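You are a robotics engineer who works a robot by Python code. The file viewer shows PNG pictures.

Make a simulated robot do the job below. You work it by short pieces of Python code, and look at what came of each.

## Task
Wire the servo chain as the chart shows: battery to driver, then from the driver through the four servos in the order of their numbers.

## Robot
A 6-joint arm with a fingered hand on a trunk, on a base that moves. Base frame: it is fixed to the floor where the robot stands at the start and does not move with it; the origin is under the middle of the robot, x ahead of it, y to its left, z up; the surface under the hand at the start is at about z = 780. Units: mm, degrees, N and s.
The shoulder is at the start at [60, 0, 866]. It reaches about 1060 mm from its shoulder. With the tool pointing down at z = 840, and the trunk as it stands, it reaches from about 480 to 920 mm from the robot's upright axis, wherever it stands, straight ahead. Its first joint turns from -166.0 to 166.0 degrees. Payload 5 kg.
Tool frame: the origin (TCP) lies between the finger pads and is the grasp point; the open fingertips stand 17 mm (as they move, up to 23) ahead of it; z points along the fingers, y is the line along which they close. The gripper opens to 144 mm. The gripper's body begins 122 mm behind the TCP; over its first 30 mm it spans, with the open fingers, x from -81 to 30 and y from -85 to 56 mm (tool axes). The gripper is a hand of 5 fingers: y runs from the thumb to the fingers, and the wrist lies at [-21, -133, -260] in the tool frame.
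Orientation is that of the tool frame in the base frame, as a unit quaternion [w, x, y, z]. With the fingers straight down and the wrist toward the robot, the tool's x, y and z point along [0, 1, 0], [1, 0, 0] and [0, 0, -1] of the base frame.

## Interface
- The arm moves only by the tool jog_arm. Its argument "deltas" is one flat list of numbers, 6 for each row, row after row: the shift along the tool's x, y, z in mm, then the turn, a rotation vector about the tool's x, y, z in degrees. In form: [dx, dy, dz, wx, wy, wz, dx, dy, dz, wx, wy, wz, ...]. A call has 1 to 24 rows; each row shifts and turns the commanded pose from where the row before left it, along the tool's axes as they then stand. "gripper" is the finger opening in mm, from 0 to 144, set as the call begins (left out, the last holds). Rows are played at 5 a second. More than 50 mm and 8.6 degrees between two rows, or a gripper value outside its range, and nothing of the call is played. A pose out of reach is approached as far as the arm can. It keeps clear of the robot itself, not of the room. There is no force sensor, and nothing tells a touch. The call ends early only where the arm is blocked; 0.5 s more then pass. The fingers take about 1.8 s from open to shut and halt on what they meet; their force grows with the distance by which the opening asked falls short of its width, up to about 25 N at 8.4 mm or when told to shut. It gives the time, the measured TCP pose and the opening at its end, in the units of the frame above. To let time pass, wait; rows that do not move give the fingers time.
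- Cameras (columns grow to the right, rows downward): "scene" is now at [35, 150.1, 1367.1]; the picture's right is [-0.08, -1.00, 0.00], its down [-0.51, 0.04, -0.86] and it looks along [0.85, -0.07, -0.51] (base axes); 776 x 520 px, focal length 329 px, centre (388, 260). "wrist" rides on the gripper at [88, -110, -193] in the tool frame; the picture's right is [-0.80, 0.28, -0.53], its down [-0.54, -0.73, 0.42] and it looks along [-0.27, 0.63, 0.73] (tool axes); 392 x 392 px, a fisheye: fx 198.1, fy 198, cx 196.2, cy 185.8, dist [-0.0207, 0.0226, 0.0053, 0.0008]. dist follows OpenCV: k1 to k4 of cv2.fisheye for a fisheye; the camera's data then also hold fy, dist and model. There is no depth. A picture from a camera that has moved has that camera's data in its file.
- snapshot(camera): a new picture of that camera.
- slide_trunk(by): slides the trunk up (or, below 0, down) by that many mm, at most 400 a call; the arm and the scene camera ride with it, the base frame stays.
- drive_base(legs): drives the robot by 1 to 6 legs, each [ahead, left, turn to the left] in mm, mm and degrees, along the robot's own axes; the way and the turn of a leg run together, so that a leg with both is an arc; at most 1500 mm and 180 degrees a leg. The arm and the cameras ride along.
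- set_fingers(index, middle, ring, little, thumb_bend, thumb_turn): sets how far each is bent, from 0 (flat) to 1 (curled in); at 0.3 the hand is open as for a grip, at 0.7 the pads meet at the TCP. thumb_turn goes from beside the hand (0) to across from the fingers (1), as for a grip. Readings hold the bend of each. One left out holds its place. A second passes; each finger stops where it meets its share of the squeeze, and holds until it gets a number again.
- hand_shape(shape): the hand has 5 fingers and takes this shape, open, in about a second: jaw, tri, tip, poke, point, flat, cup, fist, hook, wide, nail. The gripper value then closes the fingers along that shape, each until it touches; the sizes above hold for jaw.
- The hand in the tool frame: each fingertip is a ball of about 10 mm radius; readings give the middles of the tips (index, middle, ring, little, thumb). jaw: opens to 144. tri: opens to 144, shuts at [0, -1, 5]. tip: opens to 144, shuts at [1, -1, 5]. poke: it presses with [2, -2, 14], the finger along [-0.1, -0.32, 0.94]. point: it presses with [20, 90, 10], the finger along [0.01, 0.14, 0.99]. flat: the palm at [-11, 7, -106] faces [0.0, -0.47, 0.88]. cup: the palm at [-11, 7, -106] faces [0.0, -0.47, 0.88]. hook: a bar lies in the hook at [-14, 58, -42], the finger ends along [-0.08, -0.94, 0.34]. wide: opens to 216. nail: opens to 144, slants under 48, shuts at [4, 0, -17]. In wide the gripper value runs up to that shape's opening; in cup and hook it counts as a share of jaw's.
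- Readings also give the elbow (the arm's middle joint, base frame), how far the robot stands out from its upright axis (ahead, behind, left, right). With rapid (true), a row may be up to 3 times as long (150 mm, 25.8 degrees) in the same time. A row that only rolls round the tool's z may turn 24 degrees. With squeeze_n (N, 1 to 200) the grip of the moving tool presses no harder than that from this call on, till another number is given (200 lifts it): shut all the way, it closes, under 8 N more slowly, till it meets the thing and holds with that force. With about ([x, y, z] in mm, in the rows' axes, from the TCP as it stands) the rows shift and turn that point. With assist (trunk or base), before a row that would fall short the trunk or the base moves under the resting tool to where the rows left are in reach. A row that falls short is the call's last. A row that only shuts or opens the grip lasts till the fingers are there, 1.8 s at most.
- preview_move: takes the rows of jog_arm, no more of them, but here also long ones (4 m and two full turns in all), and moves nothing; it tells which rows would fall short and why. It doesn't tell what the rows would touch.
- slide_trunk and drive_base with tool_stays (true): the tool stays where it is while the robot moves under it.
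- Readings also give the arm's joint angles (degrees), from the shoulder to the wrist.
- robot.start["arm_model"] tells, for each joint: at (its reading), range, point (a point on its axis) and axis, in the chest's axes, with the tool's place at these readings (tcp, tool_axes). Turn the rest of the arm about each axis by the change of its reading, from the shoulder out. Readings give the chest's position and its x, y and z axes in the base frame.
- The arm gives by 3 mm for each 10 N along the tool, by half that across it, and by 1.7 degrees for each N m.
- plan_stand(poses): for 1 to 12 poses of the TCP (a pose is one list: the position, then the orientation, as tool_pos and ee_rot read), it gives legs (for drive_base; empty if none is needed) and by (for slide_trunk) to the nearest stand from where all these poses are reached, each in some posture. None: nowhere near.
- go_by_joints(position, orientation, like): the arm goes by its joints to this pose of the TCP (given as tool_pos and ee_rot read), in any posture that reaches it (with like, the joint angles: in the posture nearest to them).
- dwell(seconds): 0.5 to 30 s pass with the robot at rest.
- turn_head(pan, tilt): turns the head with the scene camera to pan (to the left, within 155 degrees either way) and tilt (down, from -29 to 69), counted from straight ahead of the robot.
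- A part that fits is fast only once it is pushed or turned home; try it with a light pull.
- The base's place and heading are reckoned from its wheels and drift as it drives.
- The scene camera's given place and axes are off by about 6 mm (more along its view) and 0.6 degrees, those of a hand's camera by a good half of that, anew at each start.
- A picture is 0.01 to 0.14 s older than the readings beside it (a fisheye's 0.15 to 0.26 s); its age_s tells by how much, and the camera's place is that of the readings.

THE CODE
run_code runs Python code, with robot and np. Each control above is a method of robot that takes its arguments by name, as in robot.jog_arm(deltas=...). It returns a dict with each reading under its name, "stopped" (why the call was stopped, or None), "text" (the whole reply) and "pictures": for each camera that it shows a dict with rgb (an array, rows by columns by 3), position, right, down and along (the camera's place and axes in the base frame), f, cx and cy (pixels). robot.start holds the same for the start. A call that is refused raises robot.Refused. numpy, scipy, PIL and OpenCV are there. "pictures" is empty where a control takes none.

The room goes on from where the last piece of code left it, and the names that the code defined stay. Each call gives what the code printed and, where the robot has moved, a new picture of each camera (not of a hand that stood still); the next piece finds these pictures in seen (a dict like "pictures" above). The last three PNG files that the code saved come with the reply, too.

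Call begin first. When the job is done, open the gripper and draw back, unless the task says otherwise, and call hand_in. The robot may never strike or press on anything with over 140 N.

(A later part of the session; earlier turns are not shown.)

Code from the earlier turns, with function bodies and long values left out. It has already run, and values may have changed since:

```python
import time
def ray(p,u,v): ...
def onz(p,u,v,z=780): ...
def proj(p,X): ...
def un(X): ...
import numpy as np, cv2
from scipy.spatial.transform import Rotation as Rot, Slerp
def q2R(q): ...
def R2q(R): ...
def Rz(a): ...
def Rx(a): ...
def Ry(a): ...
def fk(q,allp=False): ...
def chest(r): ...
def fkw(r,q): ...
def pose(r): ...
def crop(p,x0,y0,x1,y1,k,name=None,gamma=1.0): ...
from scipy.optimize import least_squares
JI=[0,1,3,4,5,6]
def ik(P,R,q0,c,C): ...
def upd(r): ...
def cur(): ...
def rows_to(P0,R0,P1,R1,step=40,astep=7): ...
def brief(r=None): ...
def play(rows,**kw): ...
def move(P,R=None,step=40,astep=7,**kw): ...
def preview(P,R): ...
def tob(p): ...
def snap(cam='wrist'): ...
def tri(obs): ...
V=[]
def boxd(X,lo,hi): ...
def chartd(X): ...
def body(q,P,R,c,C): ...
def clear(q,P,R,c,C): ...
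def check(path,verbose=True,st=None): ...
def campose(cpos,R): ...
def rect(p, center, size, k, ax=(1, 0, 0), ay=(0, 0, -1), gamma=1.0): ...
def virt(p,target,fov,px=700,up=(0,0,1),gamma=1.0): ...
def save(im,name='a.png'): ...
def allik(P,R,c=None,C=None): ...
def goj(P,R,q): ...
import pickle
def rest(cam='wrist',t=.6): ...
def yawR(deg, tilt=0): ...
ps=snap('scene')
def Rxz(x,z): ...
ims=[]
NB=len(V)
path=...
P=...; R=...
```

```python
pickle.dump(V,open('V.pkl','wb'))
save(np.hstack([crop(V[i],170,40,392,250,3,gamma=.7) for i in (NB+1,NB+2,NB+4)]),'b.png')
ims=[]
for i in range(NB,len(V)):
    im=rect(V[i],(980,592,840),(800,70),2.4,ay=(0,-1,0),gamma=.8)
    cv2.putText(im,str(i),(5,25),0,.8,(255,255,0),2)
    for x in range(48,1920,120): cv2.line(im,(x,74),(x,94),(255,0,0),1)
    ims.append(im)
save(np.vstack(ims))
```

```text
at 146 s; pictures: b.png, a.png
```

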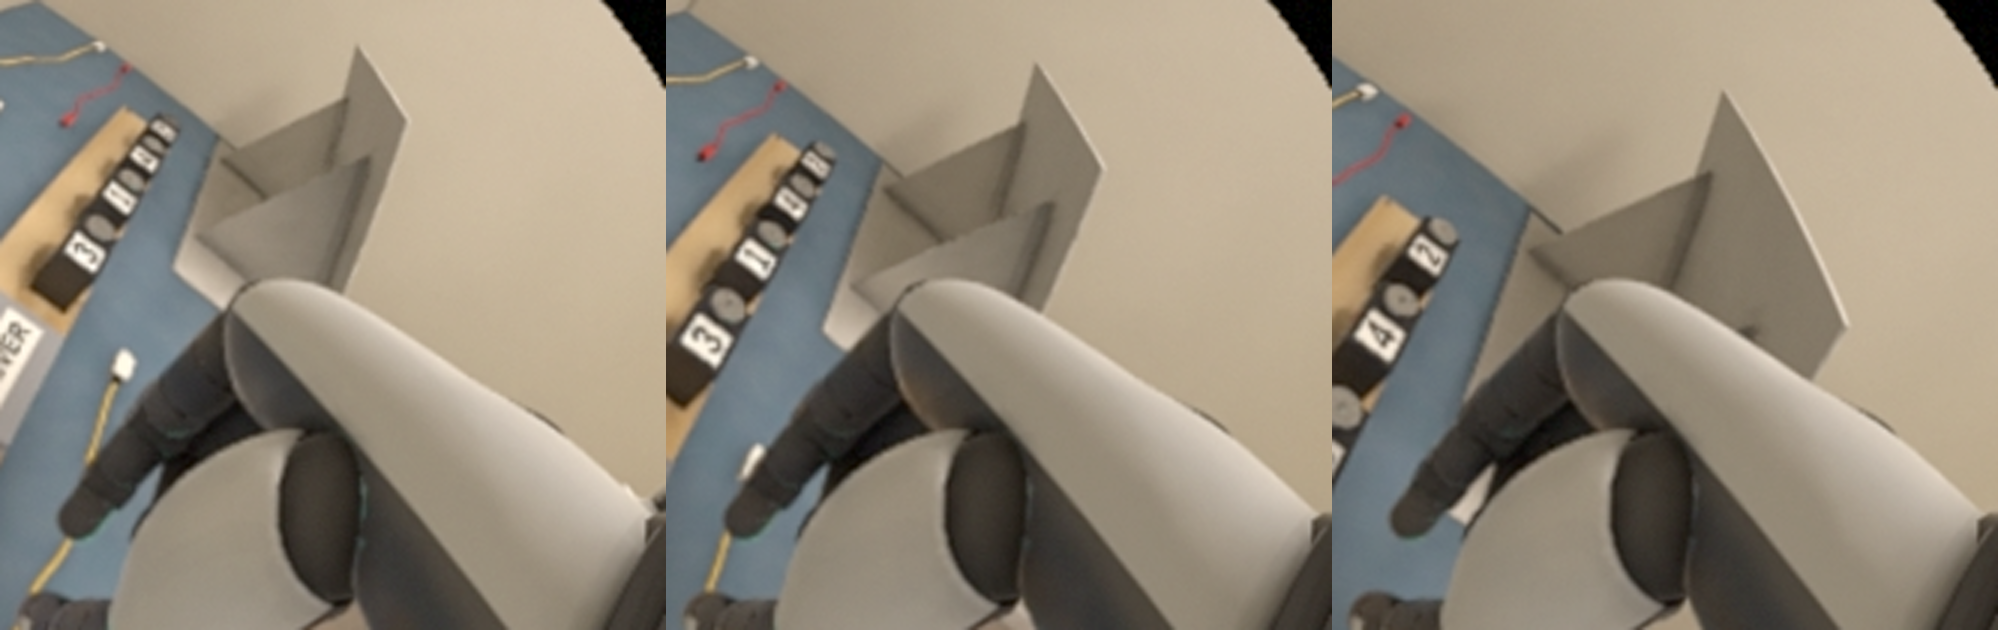

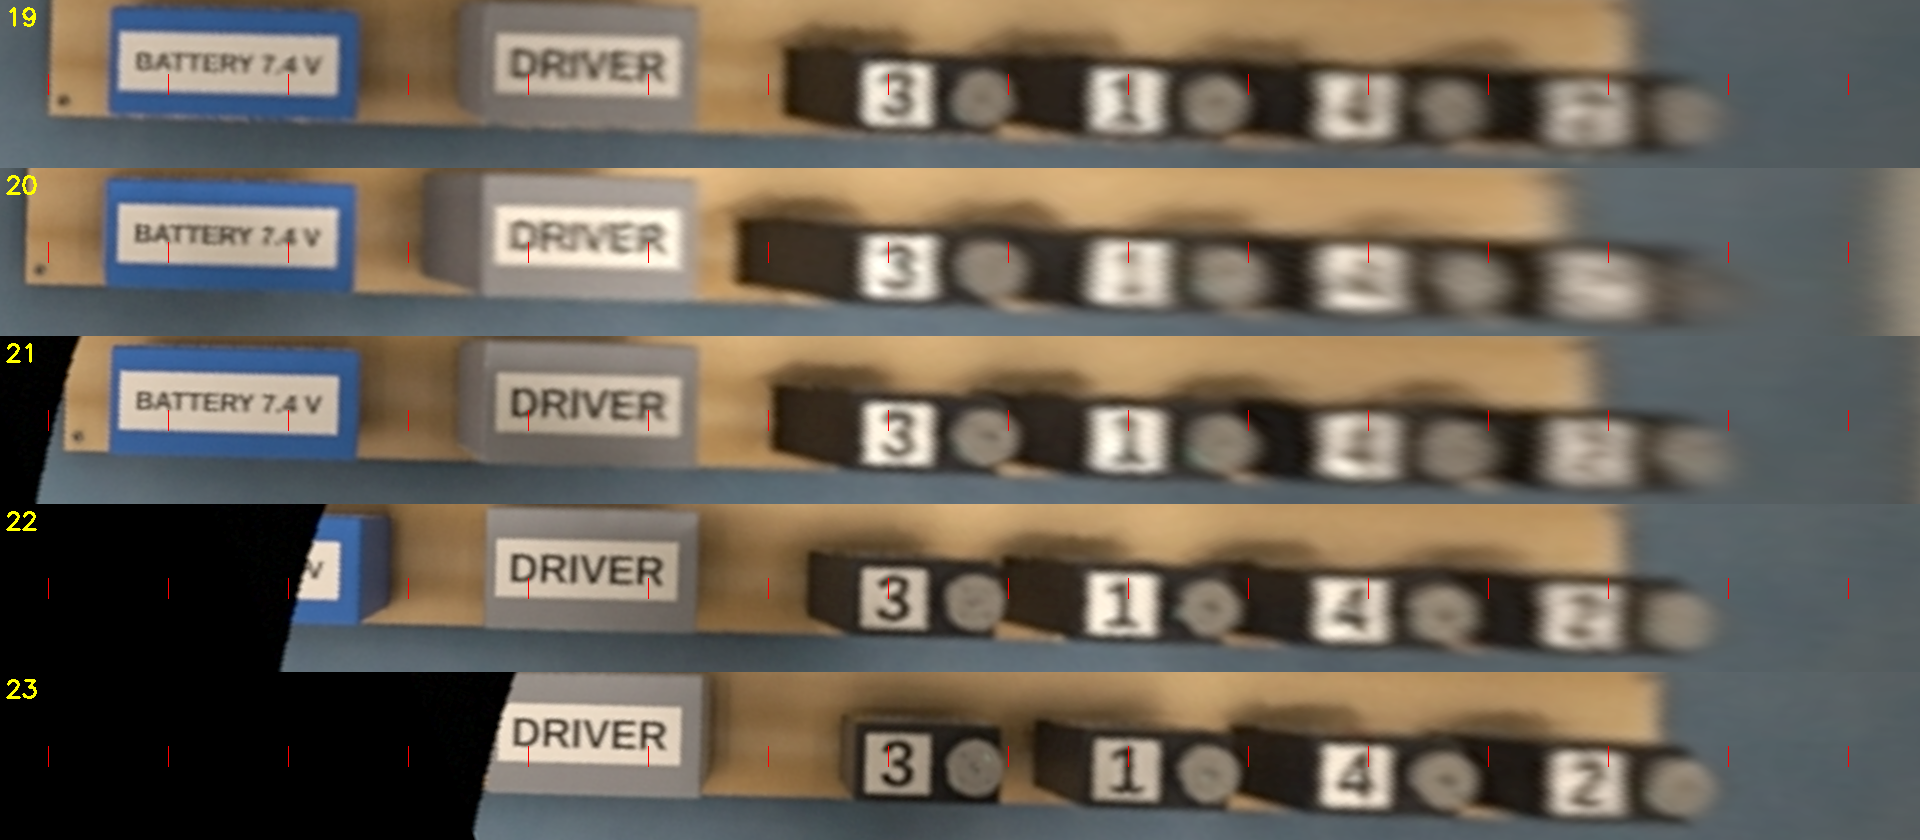

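```python
cp=lambda x,y:(170+x/3,40+y/3)
v20,v21,v23=V[NB+1],V[NB+2],V[NB+4]
print('TL',tri([(v20,cp(409,121)),(v21,cp(438,168)),(v23,cp(516,326))]))
print('TR',tri([(v20,cp(358,45)),(v21,cp(370,63)),(v23,cp(392,90))]))
print('prop top',tri([(v20,cp(371,153)),(v21,cp(391,199))]),tri([(v20,cp(351,97)),(v21,cp(361,122)),(v23,cp(382,171))]))
print('prop foot',onz(v20,*cp(196,237),783),onz(v21,*cp(187,290),783),onz(v23,*cp(196,250),783),'base',onz(v20,*cp(173,268),781),onz(v21,*cp(157,329),781),onz(v23,*cp(199,213),781))
print('wall corner',onz(v23,468/3,150/3,780))
src4='''
from scipy.ndimage import gaussian_filter, binary_erosion
def camrays(p,ss):
    H,W=p['rgb'].shape[:2]
    u=(np.arange(W*ss)+.5)/ss; v=(np.arange(H*ss)+.5)/ss
    x,y=np.meshgrid((u-p['cx'])/p['f'],(v-p['cy'])/p.get('fy',p['f']))
    if p.get('model')!='fisheye':
        d=np.stack([x,y,np.ones_like(x)],-1); return d/np.linalg.norm(d,axis=-1,keepdims=True)
    td=np.hypot(x,y); th=td.copy(); k=p['dist']
    for _ in range(25): th=td/(1+k[0]*th**2+k[1]*th**4+k[2]*th**6+k[3]*th**8)
    s_=np.sin(th)/np.maximum(td,1e-9)
    return np.stack([x*s_,y*s_,np.cos(th)],-1)
SS=3; RAYS=camrays(V[0],SS)
def camR(p): return np.stack([p['right'],p['down'],p['along']],1)
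def withpose(p,o,R):
    q=dict(p); q['position']=np.array(o,float); q['right'],q['down'],q['along']=R[:,0],R[:,1],R[:,2]; return q
def ortho(R):
    a,_,b=np.linalg.svd(R); return a@b
def gray(p): return p['rgb'].astype(np.float32)@np.array([.45,.45,.1],np.float32)
yy,xx=np.mgrid[:392,:392]
VALID=np.hypot(xx-196,yy-186)<226
_h=np.zeros((392,392),np.uint8)
cv2.fillPoly(_h,[np.array([[186,213],[205,180],[243,140],[250,130],[275,132],[345,170],[392,205],[392,345],[345,325],[315,303],[288,248],[225,280],[200,275],[172,255],[172,238],[203,232]])],1)
HAND=_h>0
KT=4
TOP=(np.array([1.,0,0]),np.array([0,-1.,0])); FRO=(np.array([1.,0,0]),np.array([0,0,-1.]))
def mktemp(p,f):
    q=dict(p); q['rgb']=gray(p)
    f['T']=rect(q,f['X'],(f['size'][0]+6,f['size'][1]+6),KT,f['ax'][0],f['ax'][1])
def track(p,f,search=0,extra=None):
    ax,ay=f['ax']; nrm=np.cross(ay,ax); X=f['X']; w,h=f['size']; o=p['position']
    dv=o-X; cosv=nrm@dv/np.linalg.norm(dv)
    if cosv<0.25: return None
    cs=proj(p,[X+ax*a*w/2+ay*b*h/2 for a in(-1,0,1) for b in(-1,0,1)])
    x0,y0=np.maximum(np.floor(cs.min(0)).astype(int)-3,0); x1,y1=np.minimum(np.ceil(cs.max(0)).astype(int)+3,392)
    if x1-x0<8 or y1-y0<8 or (camR(p).T@(X-o))[2]<0: return None
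    D=RAYS[y0*SS:y1*SS,x0*SS:x1*SS]@camR(p).T
    t=((X-o)@nrm)/(D@nrm); G=o+D*t[...,None]-X
    a=G@ax; b=G@ay
    I=cv2.remap(f['T'],((a+w/2+3)*KT-.5).astype(np.float32),((b+h/2+3)*KT-.5).astype(np.float32),cv2.INTER_LINEAR,borderMode=cv2.BORDER_REPLICATE)
    ins=((np.abs(a)<w/2)&(np.abs(b)<h/2)).astype(np.float32)
    I=gaussian_filter(I,0.45*SS); sh=(y1-y0,SS,x1-x0,SS)
    I=I.reshape(sh).mean((1,3)); m=ins.reshape(sh).mean((1,3))>.7
    n0=m.sum()
    bad=~VALID|HAND
    if extra is not None: bad=bad|extra
    m&=~bad[y0:y1,x0:x1]
    full=cv2.contourArea(cv2.convexHull(cs.astype(np.float32)))
    if m.sum()<40 or m.sum()<0.75*n0 or m.sum()<0.6*full: return None
    g=gaussian_filter(gray(p),0.5); I=gaussian_filter(I,0.5)
    ys,xs=np.nonzero(m); Iv=I[m]; ys=ys+y0; xs=xs+x0
    def samp(d): return cv2.remap(g,(xs+d[0]).astype(np.float32)[None],(ys+d[1]).astype(np.float32)[None],cv2.INTER_CUBIC,borderMode=cv2.BORDER_REPLICATE)[0]
    d=np.zeros(2)
    if search:
        best=-2
        for dx in np.arange(-search,search+.1,1):
            for dy in np.arange(-search,search+.1,1):
                cc=np.corrcoef(samp((dx,dy)),Iv)[0,1]
                if cc>best: best=cc; d=np.array([dx,dy],float)
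    gy,gx=np.gradient(I); lap=cv2.Laplacian(I,cv2.CV_32F)
    A_=np.stack([Iv,np.ones_like(Iv),gx[m],gy[m],lap[m],xs-xs.mean(),ys-ys.mean()],1)
    for it in range(12):
        y=samp(d); co=np.linalg.lstsq(A_,y,rcond=None)[0]
        if co[0]<=0.1: return None
        st=-co[2:4]/co[0]; d=d+np.clip(st,-.7,.7)
        if np.abs(st).max()<.01: break
    res=y-A_@co; cc=np.corrcoef(y,Iv)[0,1]
    cov=np.linalg.inv(A_.T@A_)[2:4,2:4]*res.var()/co[0]**2*5+np.eye(2)*0.04**2
    return dict(uv=proj(p,X)[0]+d,d=d,cc=cc,L=np.linalg.cholesky(np.linalg.inv(cov)).T,sig=np.sqrt(np.diag(cov)))
'''
exec(src4)
m=V[-1]['rgb'].copy(); m[HAND|~VALID,0]=255; crop(m,0,0,392,392,2,'a.png');
```

```text
TL (array([1108.14168811,  451.34381235, 1045.94693314]), [[-0.2, 0.1], [0.0, 0.0], [0.4, -0.2]])
TR (array([1550.95111773,  435.02973476, 1046.08074443]), [[-0.1, 0.2], [0.2, -0.3], [0.0, 0.1]])
prop top (array([1160.50320045,  432.4936048 ,  995.35002788]), [[0.1, -0.0], [-0.2, 0.0]]) (array([1454.83765672,  409.38012023,  988.27422128]), [[-0.3, 0.2], [0.4, -0.2], [0.1, 0.0]])
prop foot [1196.98693919  477.40748933  783.        ] [1193.14506422  475.49779554  783.        ] [1451.58471943  475.50049993  783.        ] base [1113.46605695  491.84094259  781.        ] [1113.02530211  492.19805853  781.        ] [1535.86029584  483.18167855  781.        ]
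wall corner [1561.76270454  848.21838845  780.        ]
at 146 s; pictures: a.png
```

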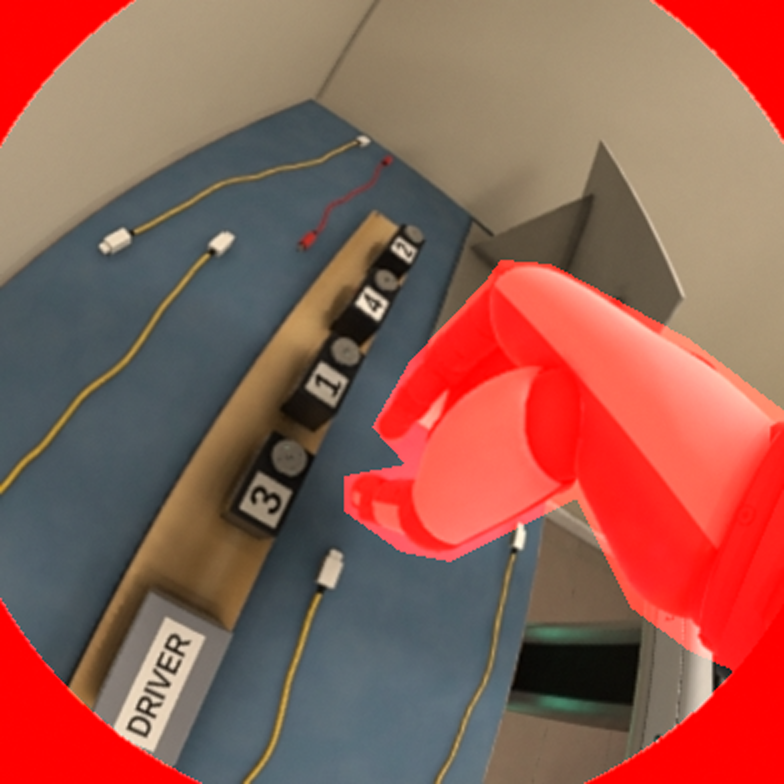

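```python
src5='''
def chartd(X):
    poly=np.array([[285,780],[448,1050],[456,1046],[428,990],[482,790],[496,784],[496,780]],np.float32)
    d2=np.array([max(0,-cv2.pointPolygonTest(poly,(float(x[1]+0.02*max(0,x[0]-1110)),float(x[2])),True)) for x in X])
    du=np.maximum(np.maximum(1103-X[:,0],X[:,0]-1555),0)
    return np.hypot(d2,du)
def clear(q,P,R,c,C):
    sp=body(q,P,R,c,C); X=np.array([s_[0] for s_ in sp]); rr=np.array([s_[1] for s_ in sp])
    D={'table':boxd(X,[-900,260,740],[1570,890,780]),'board':boxd(X,[575,550,780],[1380,650,846]),'wall':860-0.02*(X[:,0]-1000)-X[:,1],'rwall':1560-X[:,0],'chart':chartd(X)}
    return {k:(int((v-rr).min()),sp[int((v-rr).argmin())][2]) for k,v in D.items()}
'''
exec(src5)
path=[((1000,570,885),yawR(90)),((1100,570,885),yawR(90)),((1200,570,885),yawR(90)),((1300,570,885),yawR(90)),((1330,610,885),yawR(90,20))]
if check(path):
    for P,R in path:
        move(P,R,step=25); V.append(rest())
    brief()
    crop(V[-1],0,0,392,392,3,'a.png')
```

```text
[1000.  570.  885.] q [ -7.  29.   0. 106. -63.  70. 106.] err 0.0 jump 6
  [1100.  570.  885.] q [  4.  29.   0. 106. -65.  63. 102.] err 0.0 jump 6
  [1200.  570.  885.] q [ 14.  31.   0. 103. -66.  57.  96.] err 0.0 jump 5
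  [1300.  570.  885.] q [ 24.  35.   0.  96. -65.  52.  88.] err 0.0 jump 5
  [1330.  610.  885.] q [ 29.  34.   0. 102. -77.  28. 121.] err 0.0 jump 20
  {'table': (119, 'knuckles'), 'board': (53, 'knuckles'), 'wall': (170, 'cam'), 'rwall': (153, 'knuckles'), 'chart': (20, 'wrist')}
t 156.2 P [1330.7  608.9  884.6] q [29.3, 33.4, 0.0, 102.2, -77.2, 28.0, 120.5] gap 28.0 stop None
at 156 s; pictures: scene, wrist, a.png
```

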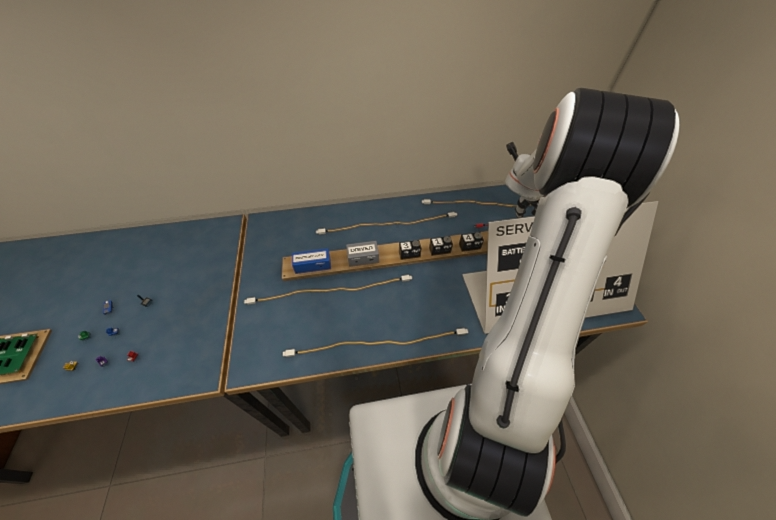

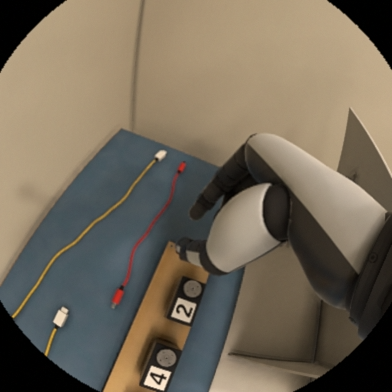

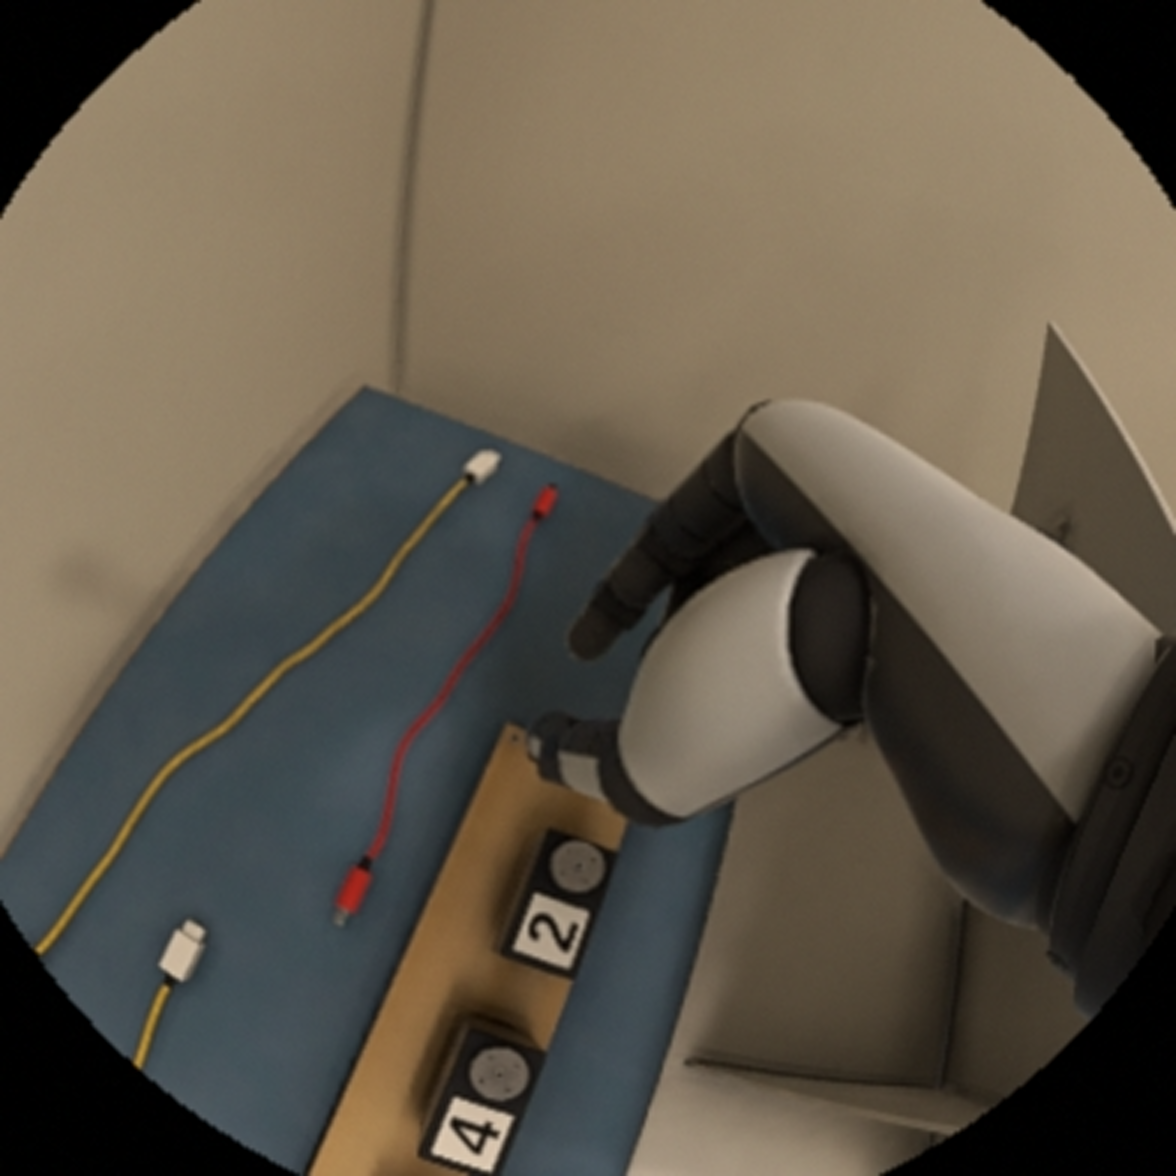

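```python
pickle.dump(V,open('V.pkl','wb'))
PIV=np.array([950,568,0.])
def gT(g,X): return Rz(g[0])@(X-PIV)+PIV+np.array([g[1],g[2],0])
G0=[np.array([1.1,0,0]),np.array([1.1,0,0])]
grp=[0 if i<NB else 1 for i in range(len(V))]
def init_view(i): 
    p=V[i]; return withpose(p,gT(G0[grp[i]],p['position']),Rz(G0[grp[i]][0])@ortho(camR(p)))
W=[init_view(i) for i in range(len(V))]
ims=[rect(W[17],(750,568,816),(260,50),6,gamma=.8),rect(W[16],(880,568,816),(260,50),6,gamma=.8),rect(W[12],(1050,568,816),(260,50),6,gamma=.7),rect(W[17],(750,590,839),(260,50),6,ay=(0,-1,0)),rect(W[12],(1050,590,839),(260,50),6,ay=(0,-1,0)),rect(W[-1],(1180,590,839),(260,50),6,ay=(0,-1,0))]
for im in ims:
    for x in range(0,1560,60): cv2.line(im,(x,145),(x,155),(255,0,0),1)
save(np.vstack(ims))
```

```text
at 156 s; pictures: a.png
```

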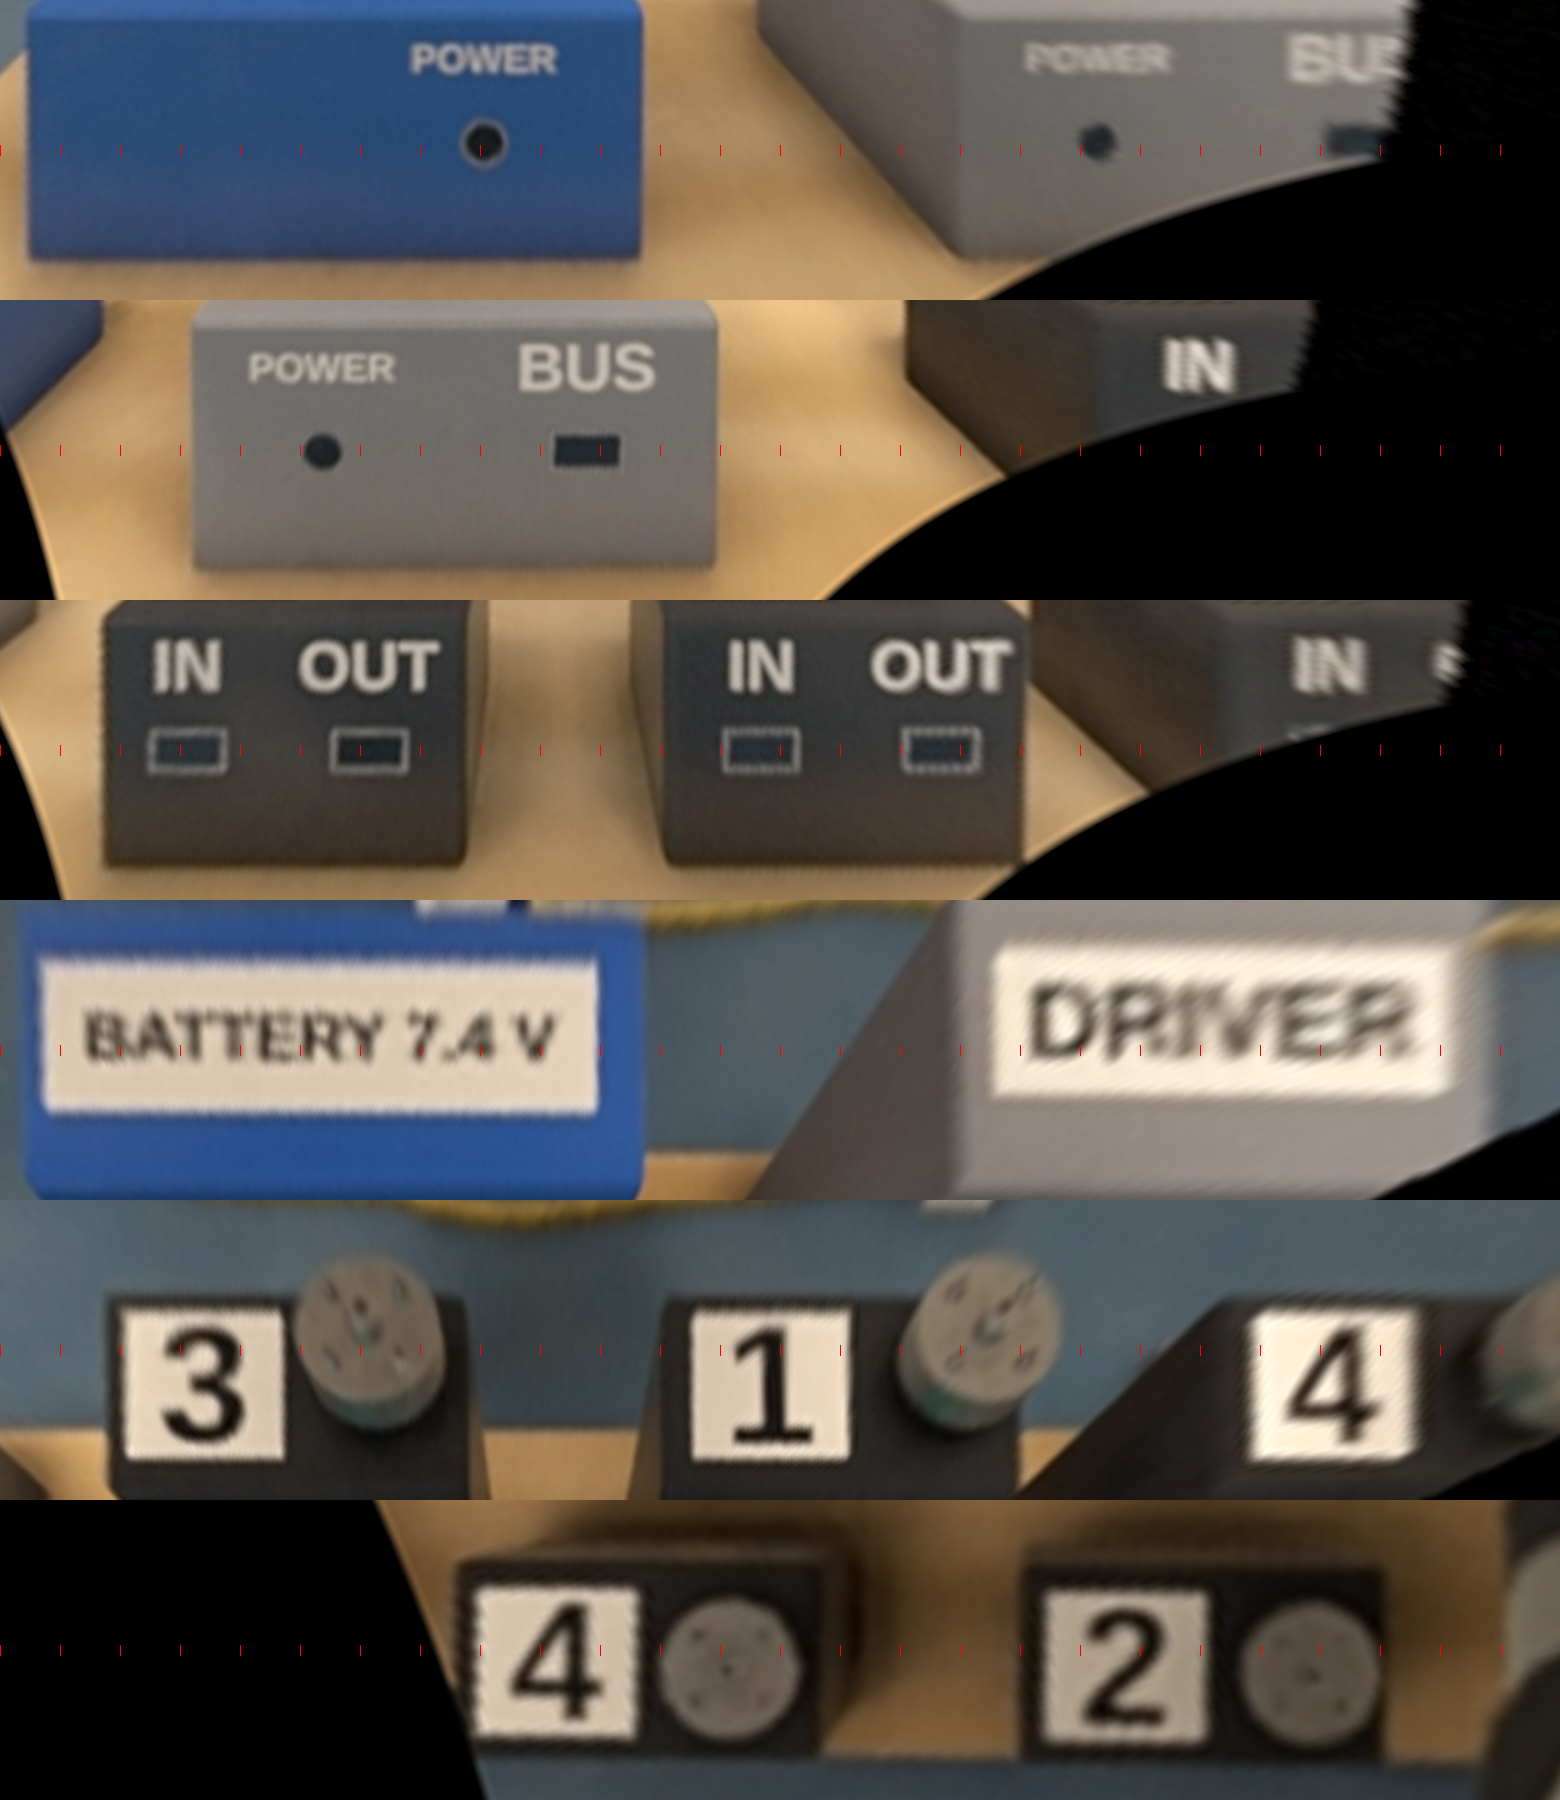

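```python
F={}
def addf(n,X,size,ax,ref): F[n]=dict(X=np.array(X,float),size=size,ax=ax,ref=ref); mktemp(W[ref],F[n])
addf('fBP',(700.7,568,824),(32,25),FRO,17); addf('fDP',(803.7,568,823),(32,25),FRO,16); addf('fDB',(847.8,568,823),(30,25),FRO,16)
addf('f3I',(951.3,568,823),(20,25),FRO,12); addf('f3O',(981.7,568,823),(26,25),FRO,12); addf('f1I',(1046.8,568,823),(20,25),FRO,12); addf('f1O',(1076.8,568,823),(26,25),FRO,12)
addf('f4I',(1141.5,568,823),(20,25),FRO,11); addf('f4O',(1171.5,568,823),(26,25),FRO,11)
for k,u in enumerate((641,673,706)): addf('tB%d'%k,(u,592.3,839),(33,33),TOP,4)
for k,u in enumerate((797,824,850)): addf('tD%d'%k,(u,595,839),(30,33),TOP,3)
addf('t3',(954,584.3,839),(30,30),TOP,12); addf('t1',(1048.5,584.3,839),(30,30),TOP,13); addf('t4',(1142.7,588,839),(30,30),TOP,len(V)-1); addf('t2',(1237.7,587.5,839),(30,30),TOP,len(V)-1)
def gather(search):
    obs=[]
    for i,p in enumerate(W):
        if i<2: continue
        for n,f in F.items():
            if np.linalg.norm(p['position']-f['X'])>420: continue
            t=track(p,f,search)
            if t and t['cc']>.85: obs.append((i,n,t))
    return obs
HE=np.zeros(6)
moving=set(range(11))
def BA(obs,struct=True):
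    global HE,G0
    names=list(F); nv=len(W); nf=len(names)
    oi=np.array([o[0] for o in obs]); oj=np.array([names.index(o[1]) for o in obs]); UV=np.array([o[2]['uv'] for o in obs]); L=np.array([o[2]['L'] for o in obs])
    R0=np.array([camR(p) for p in W]); RV=np.array([ortho(camR(p)) for p in V]); PV=np.array([p['position'] for p in V])
    x0=np.r_[np.array([np.r_[p['position'],0,0,0] for p in W]).ravel(),np.array([F[n]['X'] for n in names]).ravel(),HE,G0[0],G0[1]]
    ident=dict(V[0]); ident=withpose(ident,[0,0,0],np.eye(3))
    sp=np.array([1.5 if i in moving else .7 for i in range(nv)]); sr=np.array([.2 if i in moving else .08 for i in range(nv)])
    ix=lambda n:names.index(n)
    def un_(x):
        c=x[:nv*6].reshape(nv,6); X=x[nv*6:nv*6+nf*3].reshape(nf,3); return c,R0@Rot.from_rotvec(np.radians(c[:,3:])).as_matrix(),X,x[-12:-6],[x[-6:-3],x[-3:]]
    def parts(x):
        c,R,X,he,G=un_(x)
        Xc=np.einsum('nij,ni->nj',R[oi],X[oj]-c[oi,:3]); e=proj(ident,Xc)-UV
        Rg=np.array([Rz(G[g][0]) for g in (0,1)])[grp]; tg=np.array([[G[g][1],G[g][2],0] for g in (0,1)])[grp]
        Pp=np.einsum('nij,nj->ni',Rg,PV+RV@he[:3]-PIV)+PIV+tg; Rp=Rg@RV@Rot.from_rotvec(np.radians(he[3:])).as_matrix()
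        ep=c[:,:3]-Pp; er=np.degrees(Rot.from_matrix(np.swapaxes(Rp,1,2)@R).as_rotvec())
        fr=[ix(n) for n in names if n[0]=='f']; tp=[ix(n) for n in names if n[0]=='t']
        st=np.r_[(X[fr,1]-568)/.1,(X[ix('f3I'),0]-951)/.01,(X[tp,2]-X[tp,2].mean())/.15,he[:3]/3,he[3:]/.4]
        return e,ep,er,st
    def f(x):
        e,ep,er,st=parts(x)
        return np.r_[np.einsum('nij,nj->ni',L,e).ravel(),(ep/sp[:,None]).ravel(),(er/sr[:,None]).ravel(),st]
    o=least_squares(f,x0,loss='soft_l1',f_scale=2,x_scale='jac',max_nfev=40)
    c,R,X,HE,G0=un_(o.x); e,ep,er,st=parts(o.x)
    for i in range(nv): W[i]=withpose(W[i],c[i,:3],R[i])
    for j,n in enumerate(names): F[n]['X']=X[j].copy()
    print('obs',len(obs),'px rms',np.sqrt((e**2).mean()).round(3),'med',np.median(np.abs(e)).round(3),'HE',HE.round(2),'G',[g.round(2) for g in G0])
    return e,ep,er
t0=time.time()
for it,sr in enumerate((5,2,0)):
    obs=gather(sr); e,ep,er=BA(obs)
    for f in F.values(): mktemp(W[f['ref']],f)
    print(time.time()-t0)
for n,f in F.items(): print(n,f['X'].round(2),sum(o[1]==n for o in obs))
for i in range(len(W)): print(i,sum(o[0]==i for o in obs),ep[i].round(2),er[i].round(2))
```

```text
obs 179 px rms 0.131 med 0.041 HE [ 0.27  0.06  0.45 -0.11  0.08 -0.11] G [array([ 1.13, -0.36, -0.58]), array([ 1.3 , -0.15, -0.93])]
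16.049719095230103
obs 178 px rms 0.025 med 0.015 HE [ 0.41  0.08  1.16 -0.08 -0.37 -0.13] G [array([ 1.13, -0.79, -0.33]), array([ 1.15, -0.05, -2.95])]
24.160507202148438
obs 178 px rms 0.023 med 0.012 HE [ 0.26  0.1   1.17 -0.07 -0.41 -0.12] G [array([ 1.12, -0.89, -0.32]), array([ 1.14,  0.09, -3.21])]
29.224143266677856
fBP [700.77 568.01 823.08] 3
fDP [803.7  567.97 823.37] 10
fDB [847.82 568.01 823.15] 10
f3I [951.   568.   822.94] 10
f3O [981.1  568.   822.92] 9
f1I [1045.89  568.    822.92] 9
f1O [1075.88  567.97  822.94] 8
f4I [1139.85  568.03  824.42] 7
f4O [1169.95  567.99  824.44] 3
tB0 [643.01 590.59 838.36] 7
tB1 [674.4  590.73 838.27] 7
tB2 [706.98 590.84 838.2 ] 7
tD0 [798.37 598.15 838.08] 14
tD1 [825.98 598.46 838.02] 15
tD2 [852.66 598.64 838.01] 15
t3 [952.94 585.38 837.96] 16
t1 [1048.43  585.76  838.01] 12
t4 [1142.9   585.12  838.22] 10
t2 [1237.84  585.56  838.32] 6
0 0 [-0. -0.  0.] [-0.  0.  0.]
1 0 [-0. -0.  0.] [-0.  0.  0.]
2 8 [ 0.81  0.2  -0.84] [ 0.04 -0.1  -0.01]
3 11 [1.37 0.87 0.47] [ 0.02  0.16 -0.28]
4 9 [ 1.54 -0.53 -1.13] [ 0.09 -0.02  0.11]
5 10 [-0.38  0.88 -0.52] [0.07 0.07 0.05]
6 9 [-1.12 -0.57 -1.91] [-0.01 -0.06  0.04]
7 8 [-0.13  1.05 -0.23] [ 0.01  0.03 -0.05]
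8 13 [ 1.4  -0.61 -0.05] [0.35 0.01 0.1 ]
9 7 [-0.53 -0.38  0.88] [ 0.02  0.04 -0.03]
10 8 [-0.16  0.64  0.91] [-0.11 -0.01 -0.01]
11 8 [-0.54  0.91  1.15] [-0.05 -0.   -0.03]
12 8 [-0.4  -0.14 -0.24] [ 0.03  0.04 -0.08]
13 6 [-0.45  0.39  0.21] [-0.07  0.01  0.02]
14 1 [ 0.25  0.07 -0.08] [-0.   -0.   -0.01]
15 3 [ 0.45  0.15 -0.64] [-0.02 -0.02 -0.03]
16 6 [ 0.44 -0.38  0.33] [-0.03 -0.05  0.04]
17 8 [ 0.51 -0.27 -0.87] [-0.03 -0.05  0.02]
18 3 [-0.95 -1.17  1.06] [0.03 0.01 0.09]
19 7 [ 0.1  -0.66  0.13] [ 0.01  0.02 -0.05]
20 7 [-0.17  0.55  0.09] [ 0.03 -0.02  0.01]
21 8 [-0.43  0.65 -0.3 ] [ 0.04 -0.02  0.  ]
22 6 [0.35 0.19 1.09] [-0.01 -0.01 -0.  ]
23 7 [-0.42 -0.72 -0.54] [ 0.03 -0.04 -0.14]
24 6 [-0.22  0.27 -0.28] [-0.02  0.02  0.07]
25 4 [-0.23 -0.43 -0.37] [-0.06  0.01  0.02]
26 3 [0.33 0.21 0.14] [0.04 0.01 0.01]
27 2 [ 0.62 -0.25  0.09] [0.   0.08 0.06]
28 2 [ 0.09  0.14 -0.04] [ 0.01 -0.02 -0.02]
at 156 s; pictures: none, as the robot has not moved
```

```python
SOCK0={'BP':(700.7,17),'DP':(803.7,16),'DB':(847.8,16),'3I':(951,7),'3O':(981,7),'1I':(1045.9,7),'1O':(1075.9,11),'4I':(1140.5,11),'4O':(1170.5,11)}
def symcenter(p,c,size=(16,10)):
    q=dict(p); q['rgb']=gray(p); best=None
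    def cost(d):
        im=rect(q,np.array(c)+[d[0],0,d[1]],size,5); return (im-im[::-1,::-1]).ravel()
    o=least_squares(cost,[0.01,0.01],diff_step=None,x_scale=1,jac=lambda d:np.stack([(cost(d+[.1,0])-cost(d-[.1,0]))/.2,(cost(d+[0,.1])-cost(d-[0,.1]))/.2],1))
    return np.array(c)+[o.x[0],0,o.x[1]], np.sqrt((o.fun**2).mean())
ims=[]
for k,(u,ref) in SOCK0.items():
    out=[]
    for i in sorted(set(o[0] for o in obs if o[1]=='f'+k)):
        if np.linalg.norm(W[i]['position']-[u,568,816])<(170 if k[0]!='4' else 240):
            c,e=symcenter(W[i],(u,568,816)); out.append((i,round(c[0],2),round(c[2],2),round(float(e),1)))
    print(k,[tuple(float(x) for x in o) for o in out])
    im=rect(W[ref],(u,568,816),(20,14),20,gamma=.7)
    for x in range(0,400,20):
        for y in range(0,280,20): cv2.circle(im,(x,y),1 if (x,y)!=(200,140) else 3,(255,0,0),-1)
    ims.append(im)
save(np.vstack([np.hstack(ims[i:i+3]) for i in (0,3,6)]))
ims=[]
for i in (8,9,11):
    im=rect(W[i],(937,508,788),(44,28),20,ay=(0,-1,0))
    for x in range(0,880,40):
        for y in range(0,560,40): cv2.circle(im,(x,y),1,(255,0,0),-1)
    ims.append(im)
save(np.vstack(ims),'b.png')
```

```text
BP [(3.0, 700.9, 816.08, 3.7), (4.0, 700.93, 816.1, 2.8), (17.0, 700.89, 816.12, 3.1)]
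DP [(2.0, 803.84, 815.88, 4.1), (3.0, 803.86, 815.91, 1.8), (4.0, 803.9, 815.89, 2.0), (5.0, 803.86, 815.87, 3.9), (16.0, 803.87, 815.89, 2.1), (17.0, 803.88, 815.9, 4.5)]
DB [(2.0, 847.92, 815.88, 2.2), (3.0, 847.92, 815.87, 2.5), (5.0, 847.94, 815.85, 2.8), (6.0, 846.69, 815.72, 60.0), (9.0, 847.98, 815.89, 4.6), (16.0, 847.9, 815.87, 2.6)]
3I [(2.0, 951.09, 815.76, 3.9), (5.0, 951.02, 815.77, 3.5), (6.0, 950.97, 815.67, 13.8), (7.0, 951.0, 815.82, 3.1), (9.0, 950.99, 815.82, 3.4), (10.0, 951.0, 815.84, 2.6), (11.0, 950.99, 815.81, 2.3), (12.0, 951.0, 815.78, 4.2)]
3O [(6.0, 981.0, 815.78, 2.6), (7.0, 981.01, 815.79, 5.0), (9.0, 981.04, 815.84, 3.7), (10.0, 981.02, 815.83, 3.1), (11.0, 981.01, 815.82, 2.9), (12.0, 980.99, 815.78, 4.5)]
1I [(6.0, 1046.04, 815.9, 6.2), (7.0, 1046.05, 815.89, 3.3), (10.0, 1046.0, 815.85, 12.4), (11.0, 1046.01, 815.83, 11.9), (12.0, 1046.03, 815.87, 3.5), (13.0, 1046.07, 815.9, 5.3)]
1O [(6.0, 1076.05, 815.93, 3.7), (7.0, 1076.03, 815.94, 3.6), (10.0, 1076.05, 815.98, 4.1), (11.0, 1076.07, 815.96, 3.4), (12.0, 1076.05, 815.93, 5.5), (13.0, 1076.13, 815.86, 5.9)]
4I [(7.0, 1140.94, 816.03, 5.0), (10.0, 1141.0, 816.09, 2.8), (11.0, 1141.1, 816.07, 3.5), (12.0, 1141.49, 809.97, 0.0), (13.0, 1141.52, 815.95, 5.1)]
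4O [(10.0, 1171.01, 816.16, 2.8), (11.0, 1170.98, 816.15, 3.3)]
at 156 s; pictures: a.png, b.png
```

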